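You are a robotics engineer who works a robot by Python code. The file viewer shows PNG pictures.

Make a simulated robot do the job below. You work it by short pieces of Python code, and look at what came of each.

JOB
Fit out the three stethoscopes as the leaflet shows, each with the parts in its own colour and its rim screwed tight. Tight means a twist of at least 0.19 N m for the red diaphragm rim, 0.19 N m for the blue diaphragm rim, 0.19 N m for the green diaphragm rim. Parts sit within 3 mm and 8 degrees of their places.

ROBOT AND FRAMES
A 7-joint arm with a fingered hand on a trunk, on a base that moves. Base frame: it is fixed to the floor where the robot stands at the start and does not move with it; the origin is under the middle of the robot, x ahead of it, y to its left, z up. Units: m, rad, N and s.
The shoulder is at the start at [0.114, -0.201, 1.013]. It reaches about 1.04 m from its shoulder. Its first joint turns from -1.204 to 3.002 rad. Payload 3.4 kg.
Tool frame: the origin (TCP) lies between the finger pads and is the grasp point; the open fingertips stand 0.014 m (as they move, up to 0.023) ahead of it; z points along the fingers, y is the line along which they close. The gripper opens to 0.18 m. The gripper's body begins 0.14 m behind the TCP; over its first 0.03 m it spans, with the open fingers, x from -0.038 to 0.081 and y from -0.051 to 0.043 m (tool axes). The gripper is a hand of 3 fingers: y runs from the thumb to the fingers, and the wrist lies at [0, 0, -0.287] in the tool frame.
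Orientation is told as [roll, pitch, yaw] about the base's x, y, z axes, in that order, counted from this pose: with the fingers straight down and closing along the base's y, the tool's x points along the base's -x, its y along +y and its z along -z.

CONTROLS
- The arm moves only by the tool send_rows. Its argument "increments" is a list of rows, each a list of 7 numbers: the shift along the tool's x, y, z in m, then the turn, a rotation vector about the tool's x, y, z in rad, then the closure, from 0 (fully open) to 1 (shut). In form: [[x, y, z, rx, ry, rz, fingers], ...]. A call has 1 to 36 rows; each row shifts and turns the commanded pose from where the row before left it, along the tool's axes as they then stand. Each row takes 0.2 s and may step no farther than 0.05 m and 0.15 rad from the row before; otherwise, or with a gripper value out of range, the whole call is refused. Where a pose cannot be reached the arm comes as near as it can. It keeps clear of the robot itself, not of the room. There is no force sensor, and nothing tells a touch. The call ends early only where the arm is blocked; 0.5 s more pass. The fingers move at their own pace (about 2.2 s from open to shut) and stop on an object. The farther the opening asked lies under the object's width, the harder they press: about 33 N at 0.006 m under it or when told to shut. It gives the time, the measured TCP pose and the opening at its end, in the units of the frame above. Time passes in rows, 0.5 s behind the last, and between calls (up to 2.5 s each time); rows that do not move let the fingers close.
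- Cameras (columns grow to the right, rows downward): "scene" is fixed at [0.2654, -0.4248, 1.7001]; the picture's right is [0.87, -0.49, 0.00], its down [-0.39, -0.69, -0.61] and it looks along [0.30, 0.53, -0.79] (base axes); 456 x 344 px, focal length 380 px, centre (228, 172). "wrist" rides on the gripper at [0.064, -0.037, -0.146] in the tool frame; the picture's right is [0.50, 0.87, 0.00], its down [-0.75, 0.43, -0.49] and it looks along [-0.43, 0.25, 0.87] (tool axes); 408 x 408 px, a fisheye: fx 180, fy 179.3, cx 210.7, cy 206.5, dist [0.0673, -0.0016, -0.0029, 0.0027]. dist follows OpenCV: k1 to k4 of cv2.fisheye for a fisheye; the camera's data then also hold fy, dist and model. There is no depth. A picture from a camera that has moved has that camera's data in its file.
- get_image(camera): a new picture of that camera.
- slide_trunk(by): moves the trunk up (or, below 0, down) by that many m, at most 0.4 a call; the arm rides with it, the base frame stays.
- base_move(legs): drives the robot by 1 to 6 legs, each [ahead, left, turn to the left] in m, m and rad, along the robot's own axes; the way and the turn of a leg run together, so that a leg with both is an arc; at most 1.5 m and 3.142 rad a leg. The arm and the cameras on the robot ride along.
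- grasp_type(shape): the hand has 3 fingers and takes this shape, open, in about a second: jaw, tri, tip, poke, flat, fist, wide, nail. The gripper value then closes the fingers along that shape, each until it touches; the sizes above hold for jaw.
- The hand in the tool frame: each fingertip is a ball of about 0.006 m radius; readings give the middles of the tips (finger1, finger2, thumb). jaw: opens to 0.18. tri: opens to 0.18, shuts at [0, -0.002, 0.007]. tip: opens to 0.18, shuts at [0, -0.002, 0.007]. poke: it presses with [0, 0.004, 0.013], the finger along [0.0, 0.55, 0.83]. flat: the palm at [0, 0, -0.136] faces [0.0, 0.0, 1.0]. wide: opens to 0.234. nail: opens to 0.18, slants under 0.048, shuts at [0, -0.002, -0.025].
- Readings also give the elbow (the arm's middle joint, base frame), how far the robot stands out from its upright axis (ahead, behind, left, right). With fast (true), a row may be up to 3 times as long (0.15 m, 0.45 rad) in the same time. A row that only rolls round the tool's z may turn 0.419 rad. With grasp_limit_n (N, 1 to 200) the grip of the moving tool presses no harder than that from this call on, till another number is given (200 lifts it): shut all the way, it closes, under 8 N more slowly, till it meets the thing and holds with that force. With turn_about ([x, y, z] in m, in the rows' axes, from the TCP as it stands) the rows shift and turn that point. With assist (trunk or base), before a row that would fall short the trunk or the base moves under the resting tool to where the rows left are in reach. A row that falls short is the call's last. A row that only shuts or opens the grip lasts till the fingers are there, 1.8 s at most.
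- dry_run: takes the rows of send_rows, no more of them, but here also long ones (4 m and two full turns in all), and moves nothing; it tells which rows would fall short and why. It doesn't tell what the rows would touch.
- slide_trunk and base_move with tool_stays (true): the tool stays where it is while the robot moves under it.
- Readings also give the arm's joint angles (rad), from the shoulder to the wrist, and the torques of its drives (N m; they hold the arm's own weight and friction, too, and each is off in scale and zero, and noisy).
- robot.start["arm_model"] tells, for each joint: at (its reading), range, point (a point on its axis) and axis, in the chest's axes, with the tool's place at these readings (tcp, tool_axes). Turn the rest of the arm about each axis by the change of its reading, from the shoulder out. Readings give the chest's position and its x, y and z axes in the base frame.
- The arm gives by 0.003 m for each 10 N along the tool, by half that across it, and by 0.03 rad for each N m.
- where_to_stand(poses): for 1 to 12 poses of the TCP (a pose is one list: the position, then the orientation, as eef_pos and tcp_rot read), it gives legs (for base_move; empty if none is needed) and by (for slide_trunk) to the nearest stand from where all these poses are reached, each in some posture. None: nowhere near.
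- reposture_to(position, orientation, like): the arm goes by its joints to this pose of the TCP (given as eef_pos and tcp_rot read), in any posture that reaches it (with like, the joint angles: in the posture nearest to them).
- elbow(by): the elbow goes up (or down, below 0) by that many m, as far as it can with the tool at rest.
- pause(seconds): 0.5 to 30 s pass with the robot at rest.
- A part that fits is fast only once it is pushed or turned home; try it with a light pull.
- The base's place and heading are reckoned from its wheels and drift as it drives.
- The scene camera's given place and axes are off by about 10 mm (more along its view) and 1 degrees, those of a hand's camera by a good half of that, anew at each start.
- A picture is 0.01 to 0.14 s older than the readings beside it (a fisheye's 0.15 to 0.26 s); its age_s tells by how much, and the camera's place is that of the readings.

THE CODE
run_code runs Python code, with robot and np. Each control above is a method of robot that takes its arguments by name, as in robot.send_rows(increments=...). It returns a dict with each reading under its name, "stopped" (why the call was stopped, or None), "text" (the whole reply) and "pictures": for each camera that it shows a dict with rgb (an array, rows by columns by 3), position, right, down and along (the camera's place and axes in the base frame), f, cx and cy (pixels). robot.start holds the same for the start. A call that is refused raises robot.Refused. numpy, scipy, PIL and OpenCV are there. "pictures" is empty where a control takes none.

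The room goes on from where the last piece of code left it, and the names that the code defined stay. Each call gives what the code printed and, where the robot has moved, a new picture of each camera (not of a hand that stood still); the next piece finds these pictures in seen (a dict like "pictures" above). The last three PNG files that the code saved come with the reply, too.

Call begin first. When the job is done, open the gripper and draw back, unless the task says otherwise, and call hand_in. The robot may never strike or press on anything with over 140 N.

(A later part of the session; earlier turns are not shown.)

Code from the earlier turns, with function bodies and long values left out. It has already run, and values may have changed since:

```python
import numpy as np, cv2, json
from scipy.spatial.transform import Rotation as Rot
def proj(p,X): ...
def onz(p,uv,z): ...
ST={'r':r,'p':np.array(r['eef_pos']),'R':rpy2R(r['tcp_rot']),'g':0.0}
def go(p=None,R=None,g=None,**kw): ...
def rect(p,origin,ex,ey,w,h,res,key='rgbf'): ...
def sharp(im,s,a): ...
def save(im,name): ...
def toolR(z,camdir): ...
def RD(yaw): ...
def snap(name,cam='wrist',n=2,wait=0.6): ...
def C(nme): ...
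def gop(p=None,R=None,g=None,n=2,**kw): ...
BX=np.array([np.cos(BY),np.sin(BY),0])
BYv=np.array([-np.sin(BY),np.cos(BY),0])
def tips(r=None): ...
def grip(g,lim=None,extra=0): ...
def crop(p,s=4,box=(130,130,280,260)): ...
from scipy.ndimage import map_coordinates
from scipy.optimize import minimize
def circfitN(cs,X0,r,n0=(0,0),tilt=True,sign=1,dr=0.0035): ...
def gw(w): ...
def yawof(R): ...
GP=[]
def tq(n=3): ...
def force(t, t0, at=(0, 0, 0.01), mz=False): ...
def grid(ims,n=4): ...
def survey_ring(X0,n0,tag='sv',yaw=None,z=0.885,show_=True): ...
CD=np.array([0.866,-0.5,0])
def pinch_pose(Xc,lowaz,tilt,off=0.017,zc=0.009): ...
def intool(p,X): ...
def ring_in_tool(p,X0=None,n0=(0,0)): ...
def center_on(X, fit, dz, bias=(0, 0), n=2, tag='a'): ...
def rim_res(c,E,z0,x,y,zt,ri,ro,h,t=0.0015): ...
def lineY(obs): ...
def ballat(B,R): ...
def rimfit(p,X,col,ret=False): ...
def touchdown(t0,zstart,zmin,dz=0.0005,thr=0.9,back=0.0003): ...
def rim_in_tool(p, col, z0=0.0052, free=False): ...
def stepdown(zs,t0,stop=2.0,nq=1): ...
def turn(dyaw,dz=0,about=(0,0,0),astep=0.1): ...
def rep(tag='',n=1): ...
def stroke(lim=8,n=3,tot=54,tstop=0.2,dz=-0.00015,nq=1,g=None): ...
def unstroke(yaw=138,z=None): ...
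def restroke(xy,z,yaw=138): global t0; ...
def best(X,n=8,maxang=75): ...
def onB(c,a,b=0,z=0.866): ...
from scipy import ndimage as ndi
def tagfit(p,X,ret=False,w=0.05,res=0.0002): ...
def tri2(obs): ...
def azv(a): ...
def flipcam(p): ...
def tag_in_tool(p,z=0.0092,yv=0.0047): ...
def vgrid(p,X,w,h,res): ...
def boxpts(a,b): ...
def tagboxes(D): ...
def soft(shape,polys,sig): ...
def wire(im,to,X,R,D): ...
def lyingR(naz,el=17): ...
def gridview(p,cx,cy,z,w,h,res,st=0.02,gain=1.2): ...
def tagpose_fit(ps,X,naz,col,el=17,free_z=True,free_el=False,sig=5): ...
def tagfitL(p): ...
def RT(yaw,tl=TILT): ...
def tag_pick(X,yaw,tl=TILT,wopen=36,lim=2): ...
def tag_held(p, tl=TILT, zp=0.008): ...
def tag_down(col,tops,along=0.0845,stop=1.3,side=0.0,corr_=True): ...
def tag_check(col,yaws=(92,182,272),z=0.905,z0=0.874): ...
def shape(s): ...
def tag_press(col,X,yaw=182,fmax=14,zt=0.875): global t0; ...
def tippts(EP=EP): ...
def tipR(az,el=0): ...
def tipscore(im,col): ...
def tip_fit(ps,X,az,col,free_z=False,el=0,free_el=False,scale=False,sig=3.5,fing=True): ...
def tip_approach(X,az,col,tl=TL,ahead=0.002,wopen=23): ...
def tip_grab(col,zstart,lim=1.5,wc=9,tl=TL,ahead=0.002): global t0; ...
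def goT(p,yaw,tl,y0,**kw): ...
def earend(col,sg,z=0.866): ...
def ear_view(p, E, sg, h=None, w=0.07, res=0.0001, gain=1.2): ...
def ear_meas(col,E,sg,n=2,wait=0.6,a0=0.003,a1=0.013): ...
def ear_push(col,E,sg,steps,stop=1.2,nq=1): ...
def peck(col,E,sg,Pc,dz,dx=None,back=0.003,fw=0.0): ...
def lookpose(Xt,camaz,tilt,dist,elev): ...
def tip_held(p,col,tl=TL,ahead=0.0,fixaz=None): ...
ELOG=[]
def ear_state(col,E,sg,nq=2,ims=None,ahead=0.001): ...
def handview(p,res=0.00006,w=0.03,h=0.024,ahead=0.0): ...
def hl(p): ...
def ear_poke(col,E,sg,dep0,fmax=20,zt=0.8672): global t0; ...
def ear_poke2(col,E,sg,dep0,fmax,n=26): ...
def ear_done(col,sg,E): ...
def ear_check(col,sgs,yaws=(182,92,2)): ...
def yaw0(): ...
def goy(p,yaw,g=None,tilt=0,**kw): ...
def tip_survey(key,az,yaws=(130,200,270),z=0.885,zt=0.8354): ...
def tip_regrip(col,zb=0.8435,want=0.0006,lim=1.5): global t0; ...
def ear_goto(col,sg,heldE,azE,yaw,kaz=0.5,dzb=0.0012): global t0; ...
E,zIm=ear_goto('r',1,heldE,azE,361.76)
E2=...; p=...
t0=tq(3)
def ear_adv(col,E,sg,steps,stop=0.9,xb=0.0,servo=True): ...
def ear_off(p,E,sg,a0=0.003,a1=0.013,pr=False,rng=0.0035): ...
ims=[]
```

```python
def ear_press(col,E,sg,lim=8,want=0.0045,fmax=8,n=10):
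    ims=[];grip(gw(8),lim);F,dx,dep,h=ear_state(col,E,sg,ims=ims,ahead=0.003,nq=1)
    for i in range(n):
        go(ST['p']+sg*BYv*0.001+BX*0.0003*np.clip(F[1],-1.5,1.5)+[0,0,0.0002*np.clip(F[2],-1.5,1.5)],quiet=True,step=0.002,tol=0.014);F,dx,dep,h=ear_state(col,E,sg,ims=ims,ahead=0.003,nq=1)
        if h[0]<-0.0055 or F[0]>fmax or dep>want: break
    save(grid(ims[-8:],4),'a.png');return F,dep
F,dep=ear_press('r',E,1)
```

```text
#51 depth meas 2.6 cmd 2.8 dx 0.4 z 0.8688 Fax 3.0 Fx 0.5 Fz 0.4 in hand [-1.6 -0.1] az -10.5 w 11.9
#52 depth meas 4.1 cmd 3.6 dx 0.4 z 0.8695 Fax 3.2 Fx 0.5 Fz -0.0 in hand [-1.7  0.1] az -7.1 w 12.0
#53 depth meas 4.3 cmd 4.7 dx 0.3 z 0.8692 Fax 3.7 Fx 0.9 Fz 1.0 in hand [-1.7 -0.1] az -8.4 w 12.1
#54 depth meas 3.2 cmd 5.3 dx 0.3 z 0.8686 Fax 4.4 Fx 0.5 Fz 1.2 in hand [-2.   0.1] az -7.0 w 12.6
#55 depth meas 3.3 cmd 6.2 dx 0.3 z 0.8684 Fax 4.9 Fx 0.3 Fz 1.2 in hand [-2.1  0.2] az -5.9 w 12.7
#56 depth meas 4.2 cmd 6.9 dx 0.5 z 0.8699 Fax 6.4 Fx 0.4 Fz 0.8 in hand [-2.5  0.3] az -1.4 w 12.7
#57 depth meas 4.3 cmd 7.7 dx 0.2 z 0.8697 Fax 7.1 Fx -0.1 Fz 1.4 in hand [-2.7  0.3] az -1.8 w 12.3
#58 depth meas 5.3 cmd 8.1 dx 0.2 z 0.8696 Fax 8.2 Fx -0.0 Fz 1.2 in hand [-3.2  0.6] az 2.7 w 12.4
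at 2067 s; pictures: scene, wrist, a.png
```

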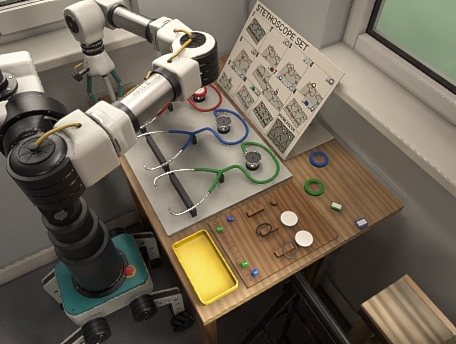

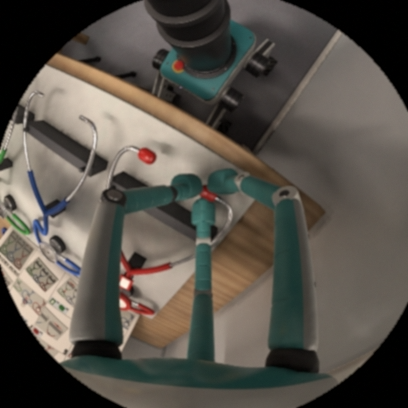

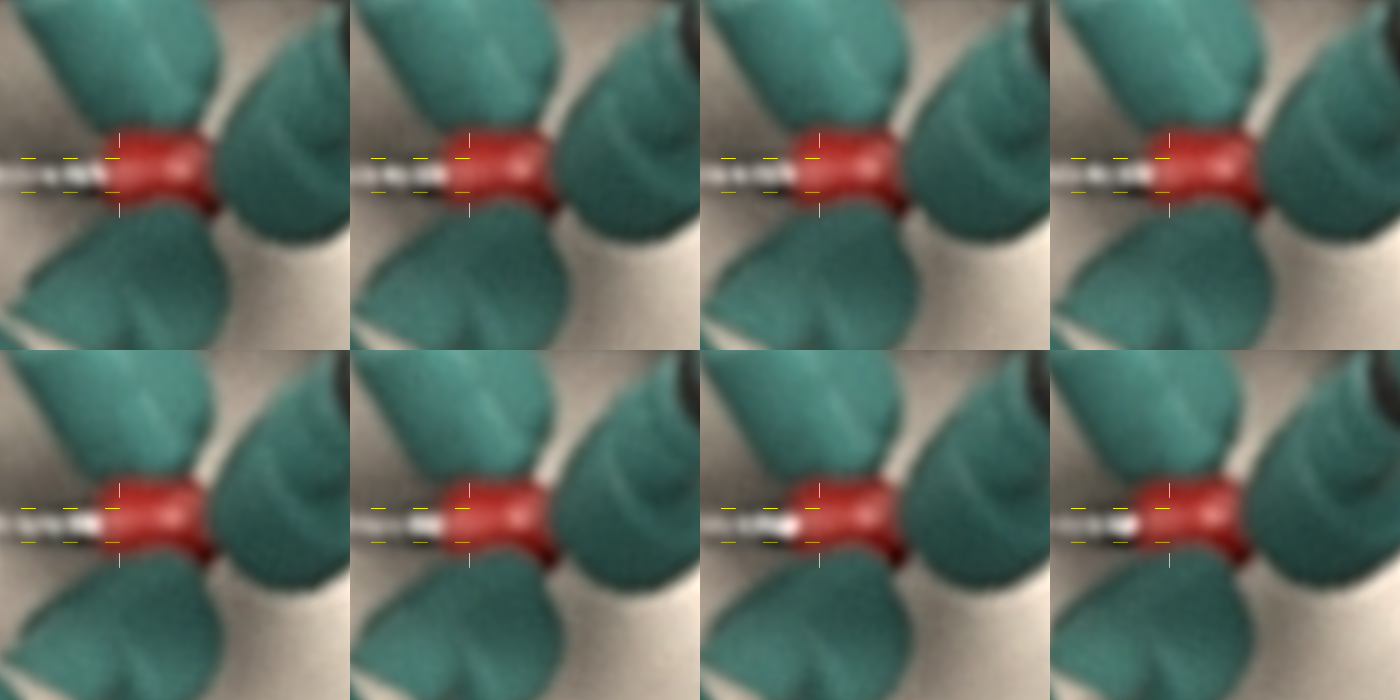

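```python
F,dep=ear_press('r',E,1,lim=9,want=0.008,fmax=11,n=5)
def ear_release(col,E,sg):
    for s,lim in ((0.002,None),(0.002,5),(0.0015,2),(0.0015,None),(0.0015,None),(0.001,None)):
        go(ST['p']-sg*BYv*s,quiet=True,step=0.002,tol=0.014)
        if lim: grip(gw(9),lim)
        F,dx,dep,h=ear_state(col,E,sg,ahead=0.003,nq=1)
        if F[0]<1.0 and lim is None: break
    if dep<0.003: print('NOT ON');return None
    grip(gw(28),2);p=C(snap('en0',n=2));X,az,_,ims,_,rm=tip_fit([p],E-sg*BYv*0.003,90*sg+1.76,col);dep=0.0088+sg*(X-E)@BYv
    print(X,az,'depth %.1f'%(1000*dep),'dx %.1f'%(1000*(X-E)@BX));save(np.hstack([ear_view(p,E,sg,gain=1.4)[50:450],ims[0]]),'b.png');return dep
dep=ear_release('r',E,1)
```

```text
#59 depth meas 5.5 cmd 8.3 dx 0.3 z 0.8697 Fax 8.4 Fx -0.4 Fz 1.1 in hand [-3.   0.5] az 1.6 w 13.4
#60 depth meas 5.5 cmd 9.0 dx 0.4 z 0.8699 Fax 9.0 Fx -0.9 Fz 0.2 in hand [-3.3  0.5] az 1.3 w 13.6
#61 depth meas 8.7 cmd 10.4 dx 0.6 z 0.8699 Fax 7.1 Fx -0.5 Fz 1.0 in hand [-3.   0.4] az -0.5 w 13.7
#62 depth meas 8.5 cmd 9.5 dx 0.1 z 0.8696 Fax 4.2 Fx 0.1 Fz 1.2 in hand [-1.9 -0.1] az 5.0 w 13.3
#63 depth meas 8.2 cmd 8.4 dx 0.2 z 0.8704 Fax 0.5 Fx -0.7 Fz 0.1 in hand [-0.9  0.5] az 3.8 w 11.4
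#64 depth meas 8.5 cmd 7.0 dx -0.1 z 0.8699 Fax -0.6 Fx -0.5 Fz 0.5 in hand [-0.8  0.6] az -5.5 w 13.0
#65 depth meas 7.0 cmd 7.2 dx -0.3 z 0.8701 Fax -1.2 Fx -0.9 Fz 0.4 in hand [0.8 0.9] az -4.0 w 12.7
[0.3795 0.5353 0.868 ] 91.85815726997981 depth 8.3 dx 0.8
at 2078 s; pictures: scene, wrist, a.png, b.png
```

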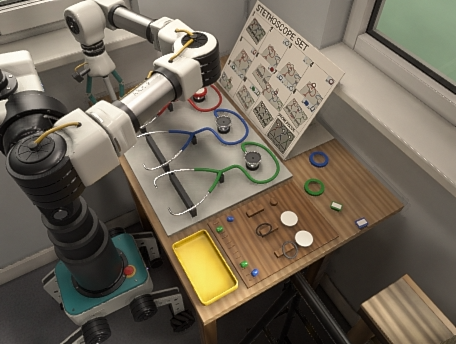

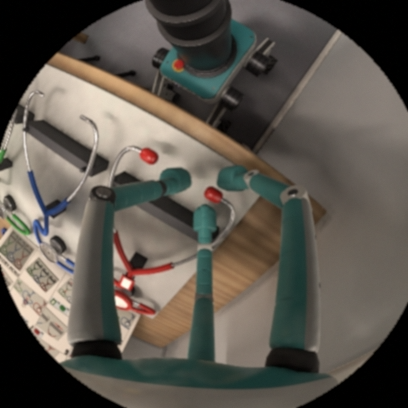

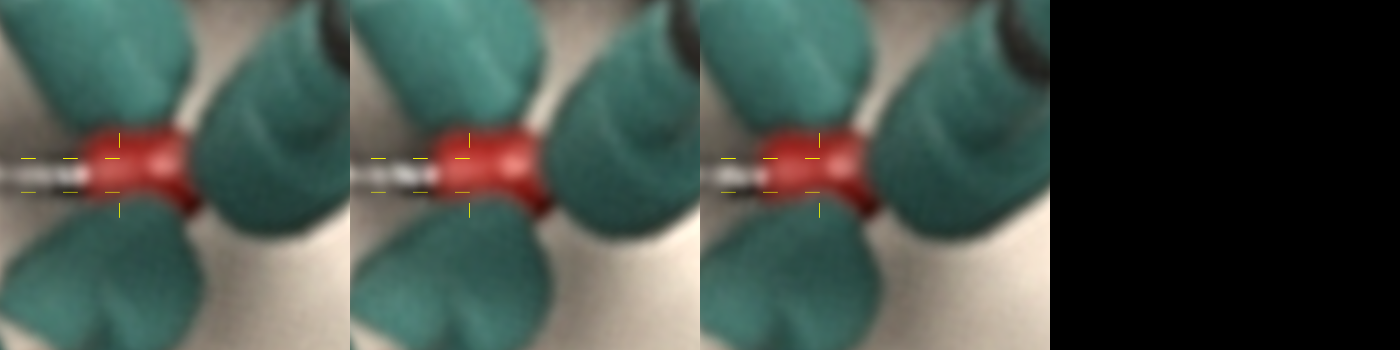

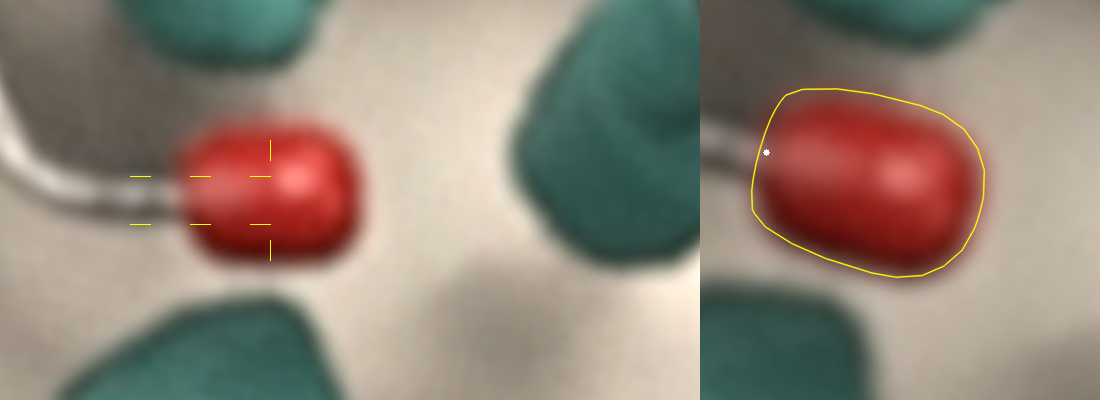

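```python
def ear_poke(col,E,sg,dep0,fmax=16,zt=0.868):
    global t0
    yaw=181.76 if sg<0 else 1.76;R=RD(yaw)
    p=C(snap('a'));X,az,_,ims,_,rm=tip_fit([p],E-sg*BYv*(0.0088-dep0),90*sg+1.76,col);ox=(X-E)@BX*0.6
    go([*ST['p'][:2],0.915],quiet=True,step=0.008);shape('poke');grip(0,200)
    B=E-sg*BYv*(0.0176-dep0+0.0056+0.003)+BX*ox;B[2]=zt
    go([B[0],B[1],0.90],R,quiet=True);gop([B[0],B[1],zt+0.0073],R,step=0.006,n=3)
    t0=tq(3);ear_poke2(col,E,sg,dep0,fmax);ear_done(col,sg,E)
ear_poke('r',E,1,0.0083)
ear_check('r',[-1,1],yaws=(340,270,182,90))
```

```text
gop [0.3797 0.5179 0.8753] [array([ 0.1, -0.1,  0.2]), array([ 0.6, -0.6, -0.2]), array([-0.1,  0.6,  0.2])] [-0.16 -0.03  0.04] q [ 1.69 -0.22 -1.59  1.81 -1.56  1.54 -2.72]
TCP mm:F   -16.4:0.1(-0.1,-0.5) -14.9:0.3(0.1,-0.0) -14.9:0.2(0.1,0.2) -13.2:2.4(0.3,0.1) -13.0:2.9(0.3,-0.1) -12.8:4.6(-0.0,0.4) -12.8:5.3(-0.0,-0.2) -12.1:6.6(0.1,-0.2) -11.3:7.1(0.3,0.2) -10.2:8.3(0.1,-0.0) -10.1:9.3(-0.2,0.3) -8.5:10.9(-0.8,0.5) -9.3:13.7(-0.0,-0.3) -9.2:14.9(0.6,-0.1) -8.8:16.1(0.5,-0.1)
r -1 [0.3815 0.4617 0.8674] depth 10.5 dx 0.5 az off -0.6 rms 0.13
r 1 [0.3796 0.5373 0.8671] depth 10.3 dx 0.9 az off 1.2 rms 0.20
at 2126 s; pictures: scene, wrist
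```

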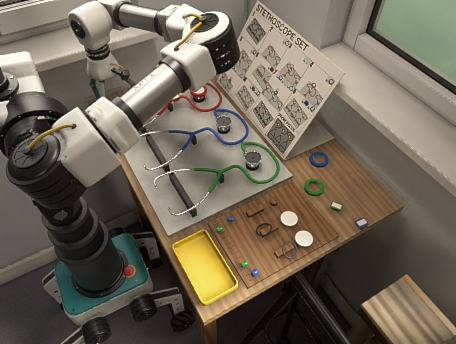

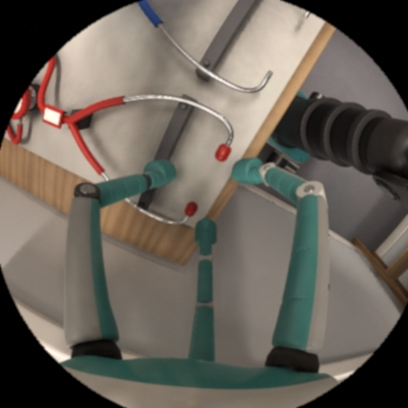

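```python
go([*ST['p'][:2],0.93],quiet=True)
goy([0.585,-0.026,0.93],270,quiet=True)
X2_,t2_,cs=survey_ring(GP[1][0],GP[1][1])
goy([0.585,-0.026,0.885],150,quiet=True);cs.append(C(snap('sv3',wait=0.8)))
goy([0.585,-0.026,0.885],30,quiet=True);cs.append(C(snap('sv4',wait=0.8)))
X2_,t2_,f_,pp=circfitN(cs,X2_,0.0193,t2_);print(X2_,np.degrees(t2_),np.degrees(np.linalg.norm(t2_)),f_,'low az',3*pp[:,2].argmin(),pp[:,2].min(),pp[:,2].max())
ims=[]
for p in cs:
    im,to=vgrid(p,X2_,0.08,0.07,0.0002);im=np.clip(sharp(im,4,0.8)*1.2,0,255).astype(np.uint8).copy()
    for uv in to(pp[::6]): cv2.circle(im,(int(uv[0]),int(uv[1])),1,(255,255,0),-1)
    ims.append(im)
save(grid(ims,3),'a.png')
```

```text
ring [ 0.5848 -0.0254  0.8379] [-23. -12.] -0.4 low az 117
[ 0.5847 -0.0259  0.8369] [-21.1321 -12.5486] 24.57713160246512 -0.38664493 low az 120 0.828919805493146 0.8449730276825697
at 2150 s; pictures: scene, wrist, a.png
```

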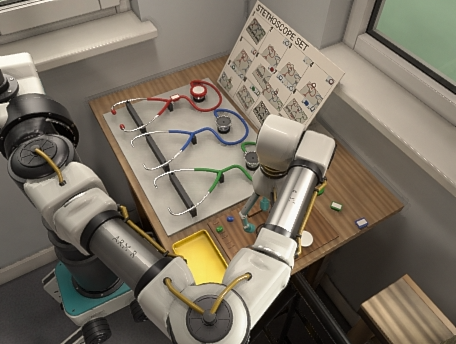

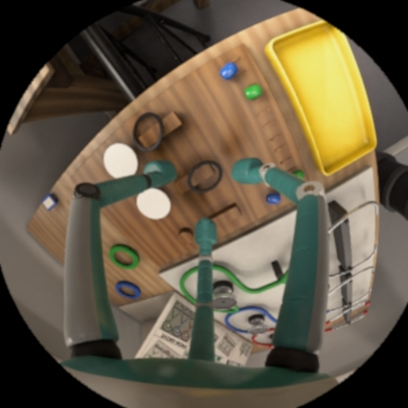

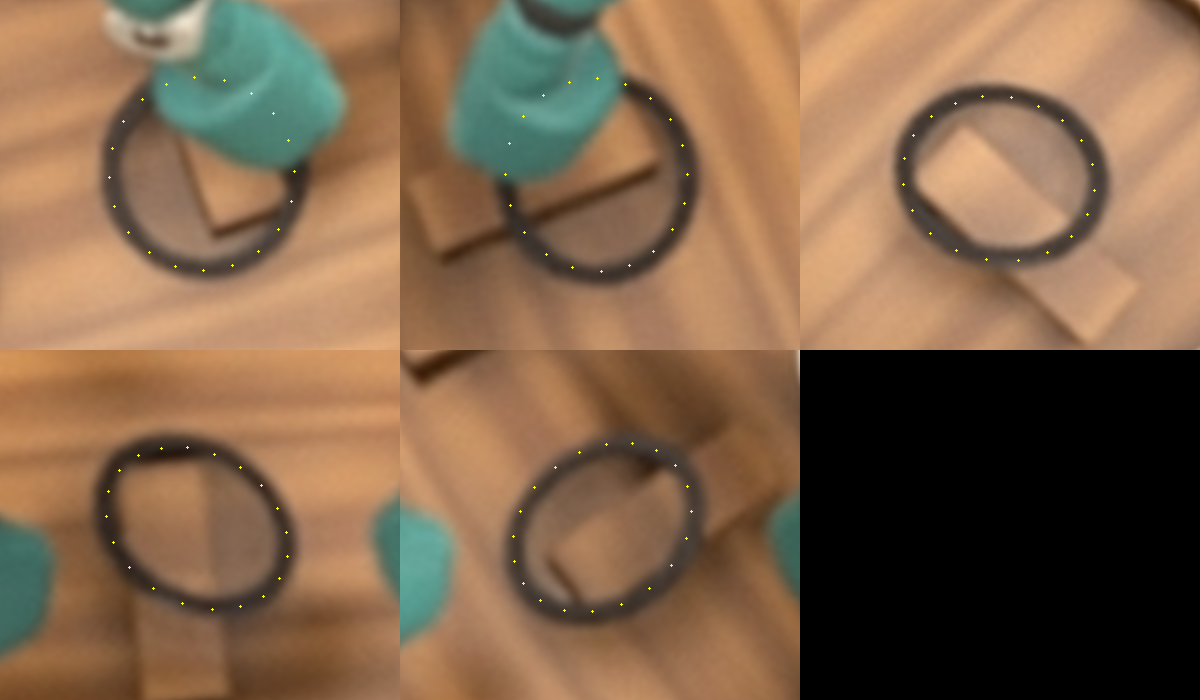

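```python
def tiltring(p,X,t,r=0.0193,dr=0.0035):
    a=np.linspace(0,2*np.pi,120,endpoint=False);g=np.log(cv2.GaussianBlur(p['rgbf'].max(2),(0,0),0.6)+10);Rr=Rot.from_rotvec([t[0],t[1],0]).as_matrix()
    def cost(z):
        s=0
        for rr,wt in ((r,1),(r-dr,-.5),(r+dr,-.5)):
            uv=proj(p,np.array([z[0]/1000,z[1]/1000,X[2]])+np.c_[rr*np.cos(a),rr*np.sin(a),0*a]@Rr.T);s+=wt*map_coordinates(g,[uv[:,1],uv[:,0]],order=1).mean()
        return s
    s=minimize(cost,np.array(X[:2])*1000,method='Powell',options={'xtol':0.01,'ftol':1e-7});return np.r_[s.x/1000,X[2]]
def gasket_approach(Xc,t,lowaz,tilt,yaw,off=0.0165):
    P,R=pinch_pose(Xc,lowaz,tilt,off=off);o=P-Xc;grip(gw(57),3)
    goy(P+[0,0,0.045],yaw,quiet=True);go(P+[0,0,0.035],R,quiet=True,astep=0.1)
    p=center_on(P,lambda p:tiltring(p,Xc,t)+o,0.0)
    p=C(snap('a'));print('ring in tool',intool(p,tiltring(p,Xc,t)),tips());return p
Xc=np.array([0.5847,-0.0259,0.8378])
p=gasket_approach(Xc,t2_,120,24.6,270)
save(crop(p,5,(140,130,280,260)),'a.png')
```

```text
gop [ 0.5903 -0.0356  0.8649] [array([-0.6,  0.4, -0.7]), array([ 0.7,  0.1, -0.1])] [-0.09 -0.03  0.12] q [ 1.67  1.18 -1.61  2.2  -1.98  1.74 -2.15]
  rel TCP mm [ -1.3  -0.6 -11.8] z err -0.2
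  rel TCP mm [-0.5 -0.4 -5. ] z err 1.0
  rel TCP mm [ 0.2  0.1 -1. ] z err 1.0
ring in tool [17.   0.3  9.9] w 0.0566 r [35.5 34.9 35.1] z [7.2 7.6 8.6]
at 2168 s; pictures: scene, wrist, a.png
```

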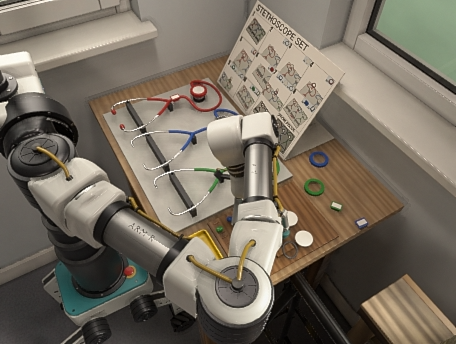

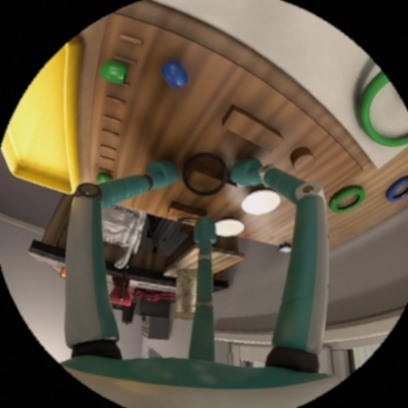

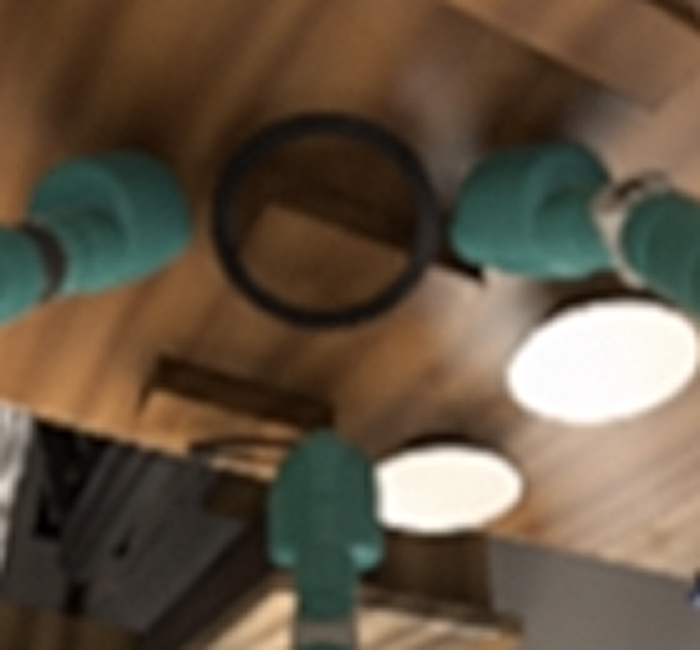

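```python
go(ST['p']+ST['R']@np.array([0,0,0.0007])+ST['R']@CD*0.0005,quiet=True)
t0=tq(2);grip(gw(44),2);print(tips(),np.round(force(tq(1),t0),1))
p=C(snap('a'));Xh,th=ring_in_tool(p,CD*0.016+[0,0,0.009]);im0=crop(p,4,(140,130,280,260))
go(ST['p']+[0,0,0.005],quiet=True,step=0.002);print(tips())
p=C(snap('a'));Xh,th=ring_in_tool(p,Xh,th);im1=crop(p,4,(140,130,280,260))
save(np.hstack([im0,im1]),'a.png')
```

```text
w 0.0474 r [29.5 27.6 30.4] z [7.4 6.8 6.8] [-0.1  0.1  0.1]
  in tool: cam-dir 15.3 side 1.1 z 9.1 tilt [ 7.9 -7.5] -0.56
w 0.0420 r [28.7 26.  26.6] z [7.1 6.  7.7]
  in tool: cam-dir 12.2 side 2.5 z 16.5 tilt [12.8 -0.1] -0.46
at 2173 s; pictures: scene, wrist, a.png
```

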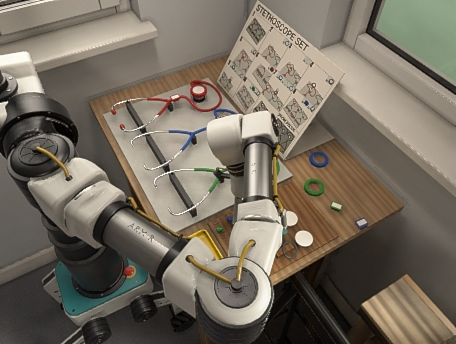

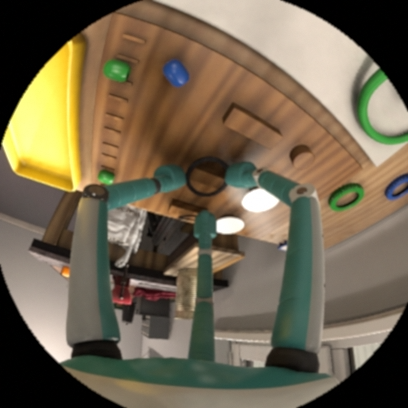

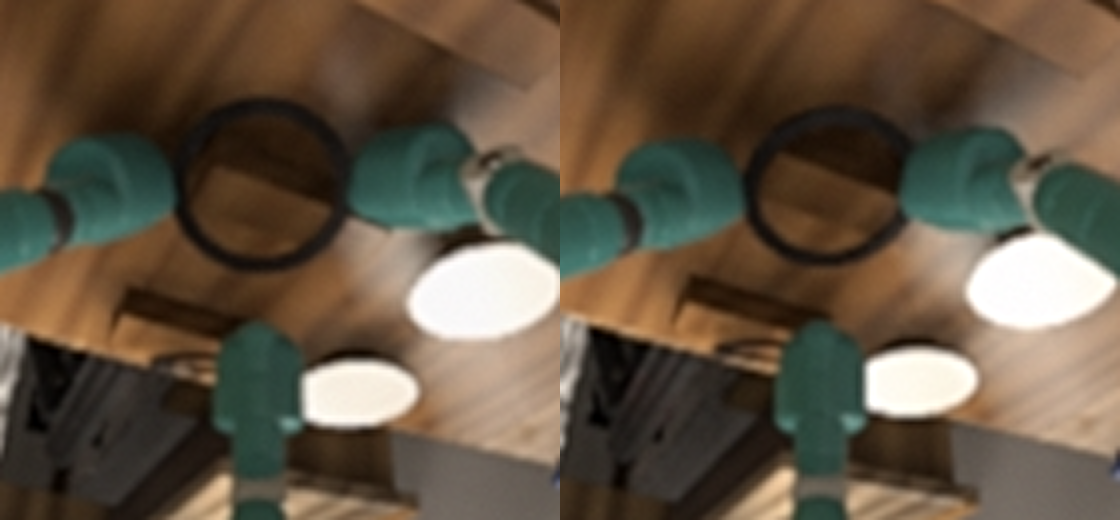

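```python
go(ST['p']+[0,0,0.002],quiet=True);grip(gw(57),3)
def gsurvey(X,t,yaws=(270,150,30)):
    go(ST['p']+[0,0,0.03],quiet=True,step=0.008);cs=[]
    grip(gw(80),3)
    for yaw in yaws:
        goy([X[0],X[1],0.875],yaw,quiet=True);cs.append(C(snap('sv%d'%yaw,wait=0.8)))
    X,t,f_,pp=circfitN(cs,X,0.0193,t);la=np.degrees(np.arctan2(-t[0],t[1]))%360
    print(X,np.degrees(t),'tilt %.1f'%np.degrees(np.linalg.norm(t)),round(float(f_),2),'low az',3*pp[:,2].argmin(),la,pp[:,2].min(),pp[:,2].max())
    ims=[]
    for p in cs:
        im,to=vgrid(p,X,0.08,0.07,0.0002);im=np.clip(sharp(im,4,0.8)*1.2,0,255).astype(np.uint8).copy()
        for uv in to(pp[::6]): cv2.circle(im,(int(uv[0]),int(uv[1])),1,(255,255,0),-1)
        ims.append(im)
    save(grid(ims,len(ims)),'a.png');return X,t,la
X2_,t2_,la=gsurvey(Xc,t2_,(270,180,90,0))
```

```text
[ 0.5872 -0.0277  0.837 ] [-26.4214 -10.2825] tilt 28.4 -0.43 low az 111 111.26468187245544 0.8278435291377172 0.8461738137717164
at 2192 s; pictures: scene, wrist, a.png
```

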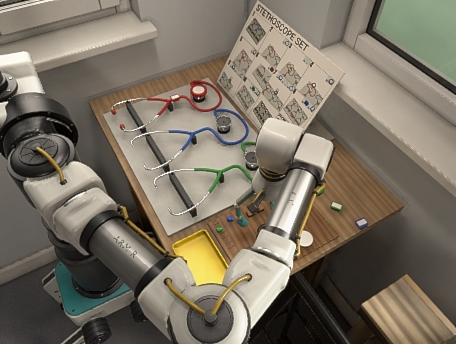

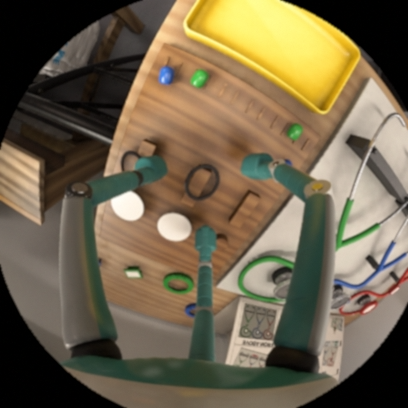

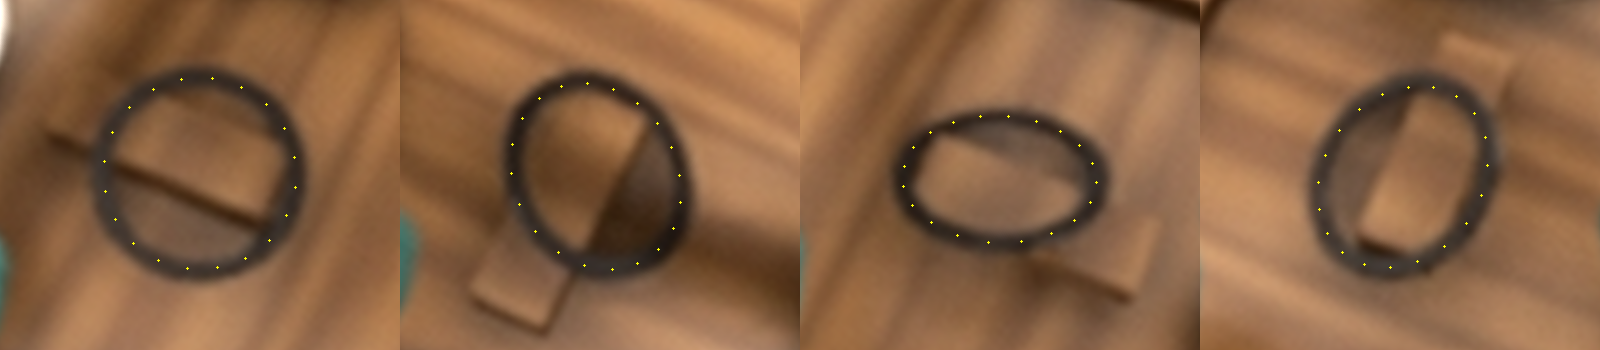

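```python
def gasket_approach(Xc,t,camaz,yaw,off=0.0158,zc=0.0087,wopen=55):
    global t0
    n=Rot.from_rotvec([t[0],t[1],0]).as_matrix()[:,2];R=toolR(-n,azv(camaz));P=Xc-R@(CD*off+np.array([0,0,zc]));o=P-Xc;grip(gw(wopen),3)
    goy(P+[0,0,0.045],yaw,quiet=True);go(P+[0,0,0.035],R,quiet=True,astep=0.1)
    gop(P+[0,0,0.012]);t0=tq(2)
    for h in (0.012,0.006,0.003,0.0015,0.0005,0):
        go([*ST['p'][:2],P[2]+h],quiet=True,step=0.003);F=force(tq(1),t0);p=C(snap('a',wait=0));X=tiltring(p,Xc,t);d=X+o-p['P']
        print(h,np.round(d*1000,1),'F',np.round(F,1))
        if F[2]>1.0: break
        go(ST['p']+np.r_[0.7*d[:2],0],quiet=True)
    p=C(snap('a'));print('ring in tool',intool(p,tiltring(p,Xc,t)),tips());return p
Xc=X2_.copy()
p=gasket_approach(Xc,t2_,la+8,270)
save(crop(p,5,(140,130,280,260)),'a.png')
```

```text
gop [ 0.593  -0.0357  0.8641] [array([-0.6, -0.5,  3.1]), array([ 0.7, -0.8, -1.4])] [-0.1  -0.05 -0.14] q [ 1.68  1.09 -1.65  2.16 -2.    1.83 -2.12]
0.012 [  0.7  -1.2 -12.4] F [-0.1  0.1  0.4]
0.006 [ 0.5 -0.5 -5.4] F [0. 0. 0.]
0.003 [-0.3 -0.  -2.4] F [0.1 0.  0. ]
0.0015 [ 0.4 -2.3 -2.2] F [ 0.  -0.1 -0.4]
0.0005 [ 0.6  0.4 -1. ] F [-0.2  0.2  1. ]
ring in tool [15.9  0.   9.6] w 0.0561 r [33.8 34.2 33.3] z [7.5 7.2 7. ]
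at 2216 s; pictures: scene, wrist, a.png
```

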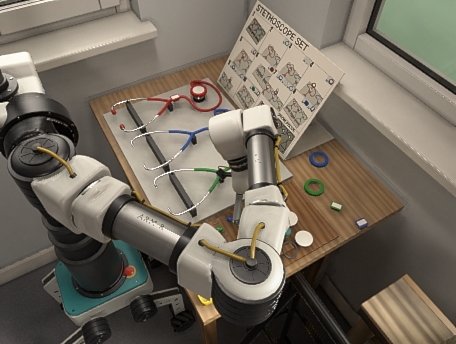

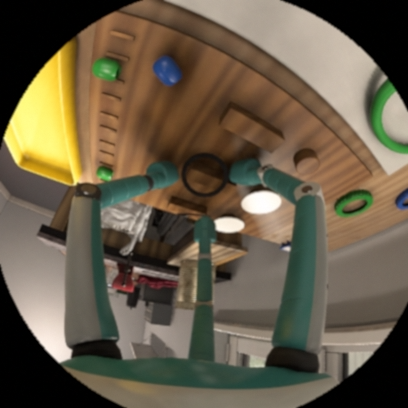

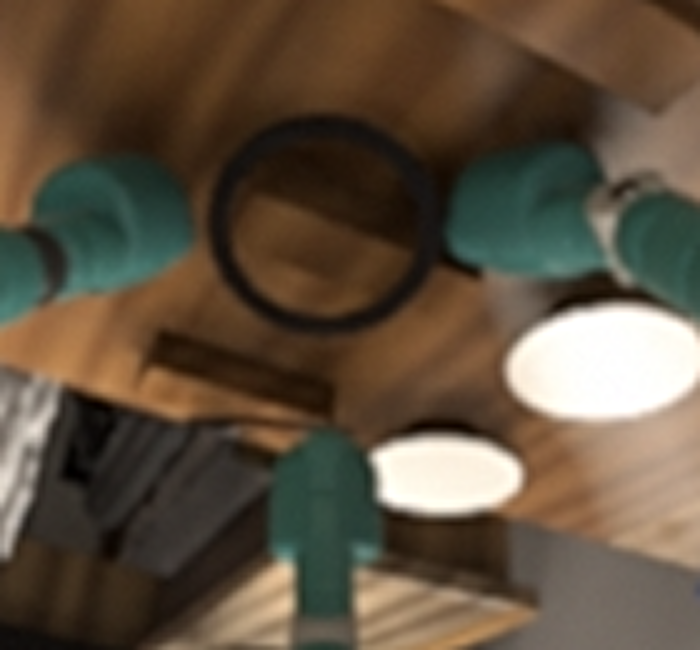

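```python
grip(gw(51),3);print(tips(),np.round(force(tq(1),t0),1))
go(ST['p']+[0,0,-0.0007],quiet=True);print(np.round(force(tq(1),t0),1))
grip(gw(43),3);print(tips(),np.round(force(tq(1),t0),1))
p=C(snap('a'));Xh,th=ring_in_tool(p,CD*0.016+[0,0,0.009]);ims=[crop(p,4,(140,130,280,260))]
for i in range(2):
    go(ST['p']+[0,0.0003,0.002],quiet=True,step=0.001);print(tips(),np.round(force(tq(1),t0),1))
    p=C(snap('a',wait=0));Xh,th=ring_in_tool(p,Xh,th);ims.append(crop(p,4,(140,130,280,260)))
save(np.hstack(ims),'a.png')
```

```text
w 0.0523 r [31.9 31.7 31.6] z [7.1 7.  6.5] [-0.3  0.2  0.4]
[-0.3 -0.1 -0.2]
w 0.0422 r [27.4 22.  25.6] z [5.8 6.1 7.1] [-1.1  1.8  1.7]
  in tool: cam-dir 13.5 side -5.0 z -9.3 tilt [-40.6 -34.1] -0.12
w 0.0404 r [27.2 23.4 24.5] z [6.2 5.2 6.4] [-0.2  1.1  0.7]
  in tool: cam-dir 15.8 side -4.4 z -10.3 tilt [-46.1 -35. ] -0.13
w 0.0407 r [28.4 26.4 26.1] z [7.4 6.8 6.4] [ 0.   1.2 -0.2]
  in tool: cam-dir 16.4 side -4.7 z -10.0 tilt [-45.4 -33.5] -0.13
at 2223 s; pictures: scene, wrist, a.png
```

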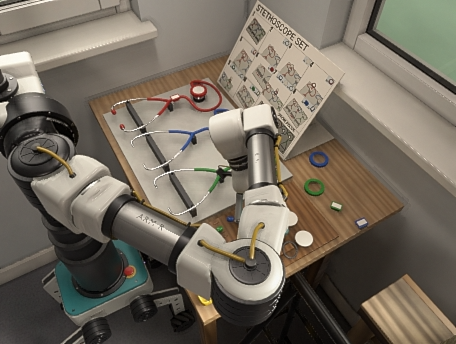

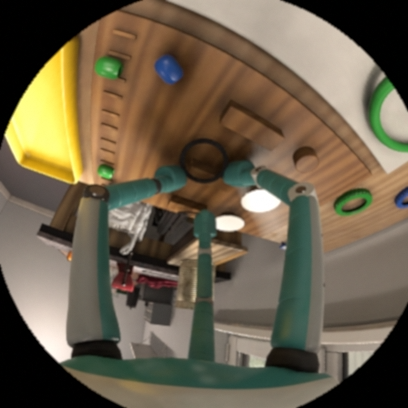

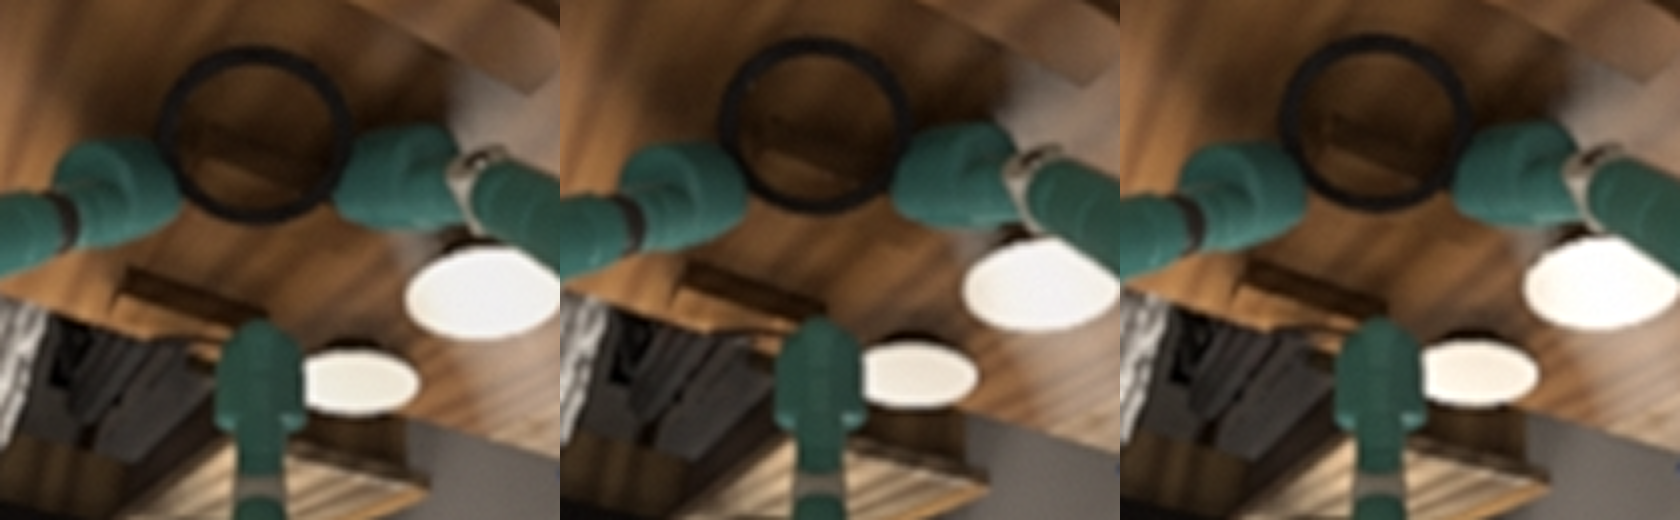

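```python
p=C(snap('gq',n=4))
for z0 in (0.832,0.837,0.842):
    X0=onz(p,(202.5,161),z0) if True else None
    X_,t_,f_,pp=circfitN([p],X0,0.0193,t2_);print(X0,X_,np.degrees(t_),round(float(f_),2),pp[:,2].min(),pp[:,2].max(),intool(p,X_))
ft=np.array(ST['r']['fingertips']);print([p['P']+p['R']@f for f in ft],np.round(force(tq(3),t0),1))
im=np.clip(crop(p,8,(150,120,270,215))*2.0,0,255).astype(np.uint8).copy()
for B in (boxpts((0.572,-0.040,0.828),(0.620,-0.024,0.839)),):
    uv=(proj(p,B)+.5-[150,120])*8
    for i in range(8):
        for j in (1,2,4):
            if not i&j: cv2.line(im,tuple(uv[i].astype(int)),tuple(uv[i|j].astype(int)),(255,255,0),1)
for uv in (proj(p,pp[::6])+.5-[150,120])*8: cv2.circle(im,(int(uv[0]),int(uv[1])),2,(0,255,255),-1)
save(im,'a.png')
```

```text
[ 0.5807 -0.0192  0.832 ] [ 0.5803 -0.0161  0.8354] [-21.3299  -7.2398] -0.55 0.828021443220428 0.8428073685028354 [31.1 -0.2  5.4]
[ 0.579  -0.0148  0.837 ] [ 0.5803 -0.016   0.8354] [-21.3115  -7.216 ] -0.55 0.8280479568592128 0.8428184563699129 [31.1 -0.2  5.4]
[ 0.5773 -0.0104  0.842 ] [ 0.5803 -0.016   0.8354] [-21.308  -7.215] -0.55 0.828052839446804 0.8428210440787064 [31.1 -0.2  5.4]
[array([ 0.6089, -0.0171,  0.8392]), array([ 0.6075, -0.0597,  0.8611]), array([ 0.5693, -0.0407,  0.8446])] [-0.2  1.  -0.3]
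at 2225 s; pictures: scene, wrist, a.png
```

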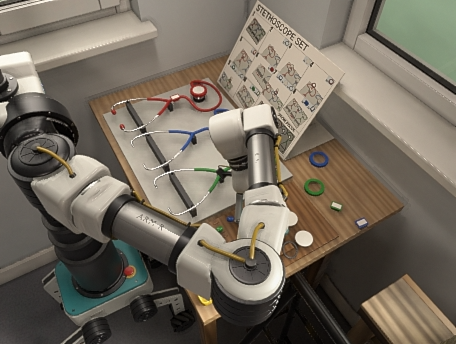

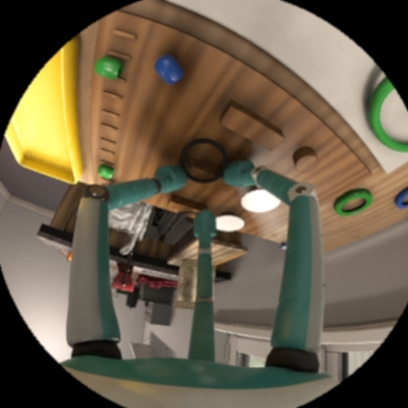

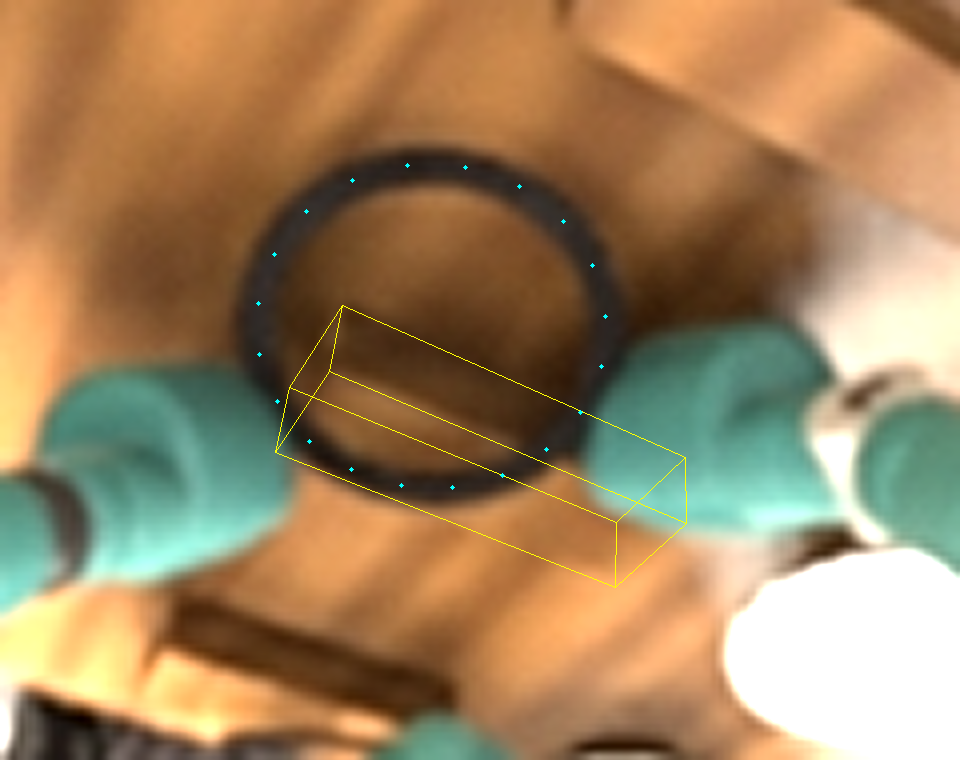

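```python
grip(gw(57),3);print(tips())
X2_,t2_,la=gsurvey(X_,t_,(270,180,90,0))
```

```text
w 0.0569 r [34.5 35.1 35.4] z [8.2 6.7 6.7]
[ 0.58   -0.0174  0.8363] [-18.5057  -7.4559] tilt 20.0 -0.42 low az 111 111.94428597137893 0.8297561399278685 0.8429254569474
at 2243 s; pictures: scene, wrist, a.png
```

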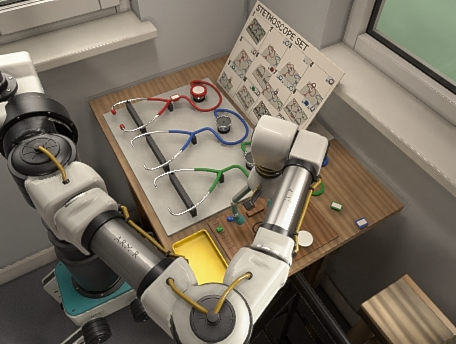

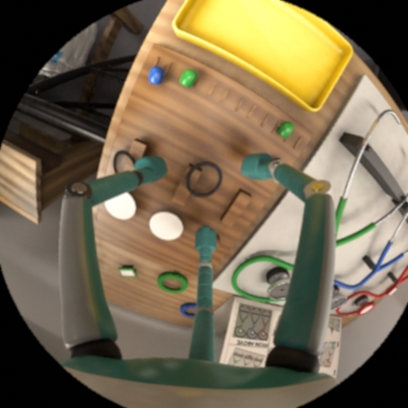

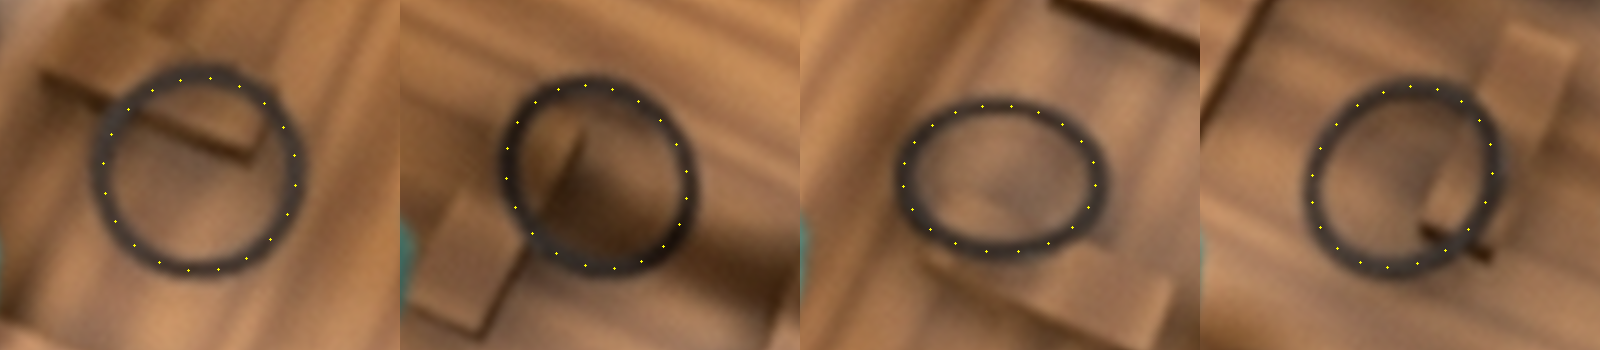

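```python
Xc=X2_.copy()
p=gasket_approach(Xc,t2_,la,la+150,off=0.0143,zc=0.0092,wopen=55)
Xh,th=ring_in_tool(p,CD*0.015+[0,0,0.009])
save(crop(p,5,(140,130,280,260)),'a.png')
```

```text
gop [ 0.5838 -0.0269  0.8619] [array([-0.5,  0.7, -0.2]), array([ 0.5, -0.3,  0.1])] [-0.22 -0.07 -0.16] q [ 1.61  1.18 -1.55  2.14 -1.9   1.74 -2.06]
0.012 [  0.4   0.4 -12. ] F [0.  0.  0.2]
0.006 [-0.6 -0.3 -6.1] F [ 0.1 -0.1 -0.9]
0.003 [-0.   0.2 -3.5] F [ 0.1  0.  -0.8]
0.0015 [ 0.2 -0.2 -1.7] F [ 0.   0.  -0.1]
0.0005 [ 0.3  0.1 -1.6] F [ 0.1 -0.1 -0.3]
0 [0.4 0.  0.1] F [ 0.1  0.  -0.2]
ring in tool [14.   0.3  9.4] w 0.0544 r [34.4 33.9 34.4] z [7.7 6.5 8.2]
  in tool: cam-dir 14.5 side 0.5 z 8.4 tilt [ 1.9 -2.9] -0.5
at 2268 s; pictures: scene, wrist, a.png
```

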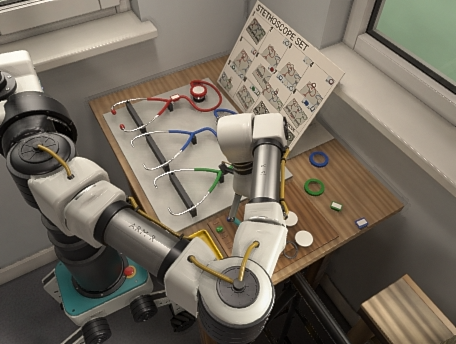

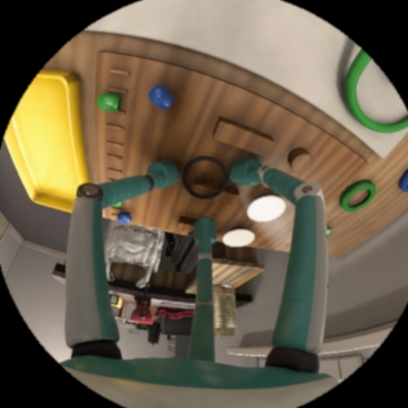

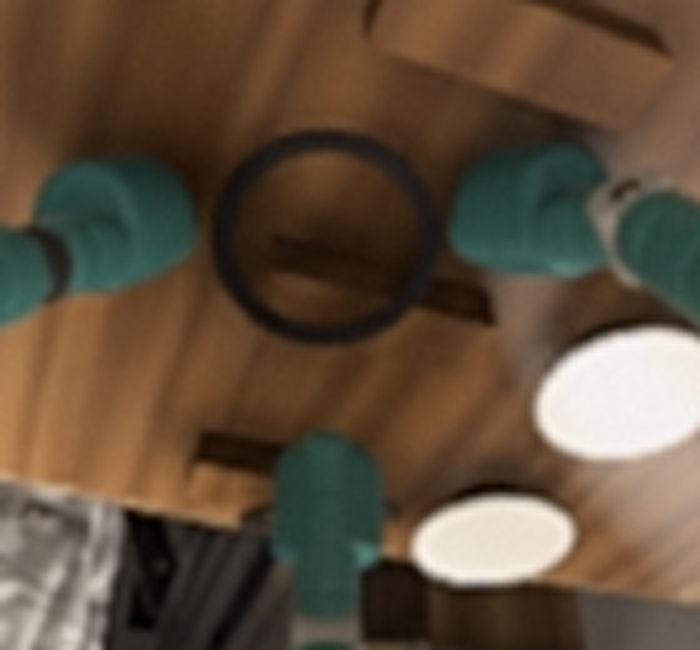

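```python
grip(gw(45),1.5);print(tips(),np.round(force(tq(1),t0),1))
p=C(snap('a'));Xh,th=ring_in_tool(p,CD*0.014+[0,0,0.009]);ims=[crop(p,4,(140,130,280,260))]
if abs(Xh@CD-0.014)<0.003:
  for i in range(2):
    go(ST['p']+[0,0,0.002],quiet=True,step=0.001);print(tips(),np.round(force(tq(1),t0),1))
    p=C(snap('a',wait=0));Xh,th=ring_in_tool(p,Xh,th);ims.append(crop(p,4,(140,130,280,260)))
save(np.hstack(ims),'a.png')
```

```text
w 0.0487 r [30.5 29.5 29.4] z [7.3 6.7 6.1] [ 0.   0.  -0.3]
  in tool: cam-dir 12.2 side 0.4 z 10.2 tilt [ 1.9 -5.6] -0.55
w 0.0472 r [29.4 29.2 29.4] z [7.2 7.9 6.1] [-0.2  0.2 -0. ]
  in tool: cam-dir 10.7 side 0.8 z 14.8 tilt [  9.6 -18.9] -0.51
w 0.0462 r [28.8 28.5 27.9] z [7.1 6.7 6.5] [ 0.1 -0.1 -0.2]
  in tool: cam-dir 9.5 side 0.1 z 17.6 tilt [  8.4 -26.2] -0.55
at 2273 s; pictures: scene, wrist, a.png
```

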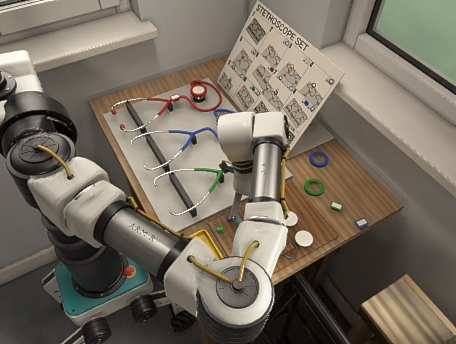

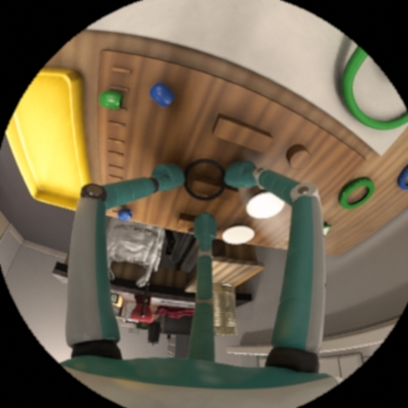

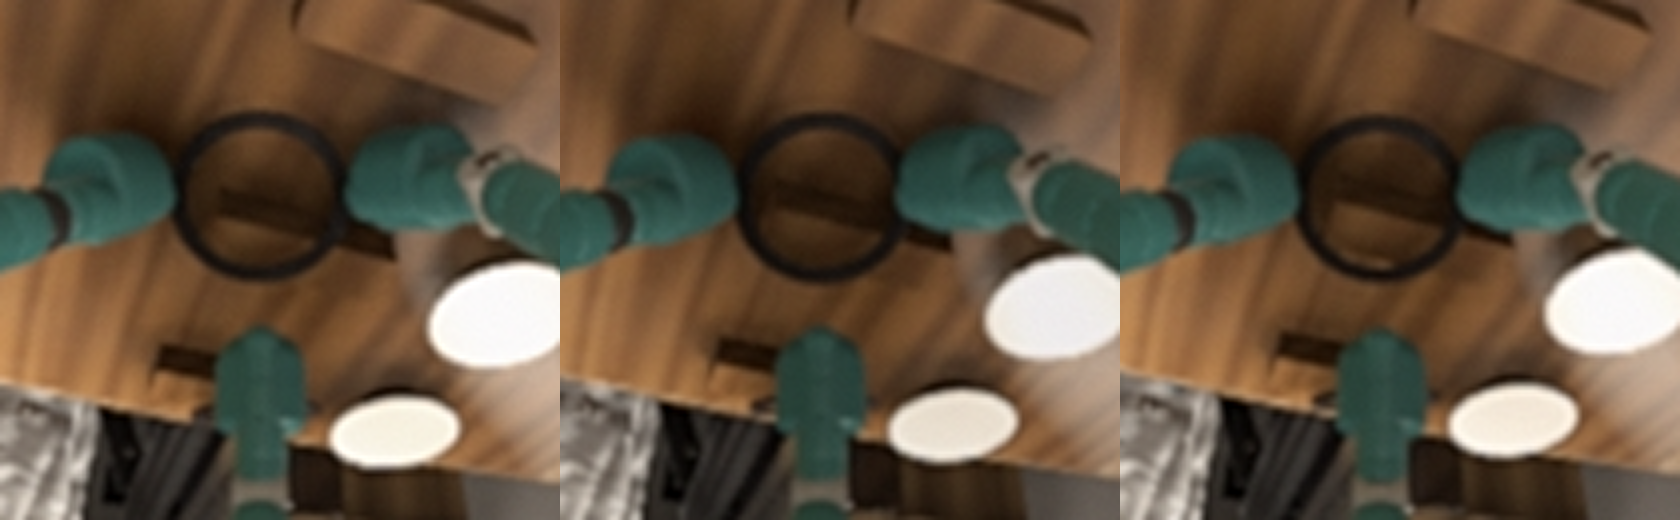

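```python
go(ST['p']+[0,0,-0.001],quiet=True);grip(gw(56),1.5);print(tips())
X2_,t2_,la=gsurvey(Xc+[0.001,-0.003,0.0005],t2_,(270,180,90,0))
```

```text
w 0.0571 r [34.8 34.6 33.7] z [6.2 6.1 6.3]
[ 0.5825 -0.0231  0.8368] [-20.2364 -10.3199] tilt 22.7 -0.43 low az 117 117.02013912127276 0.8293633028939618 0.8442691545351206
at 2291 s; pictures: scene, wrist, a.png
```

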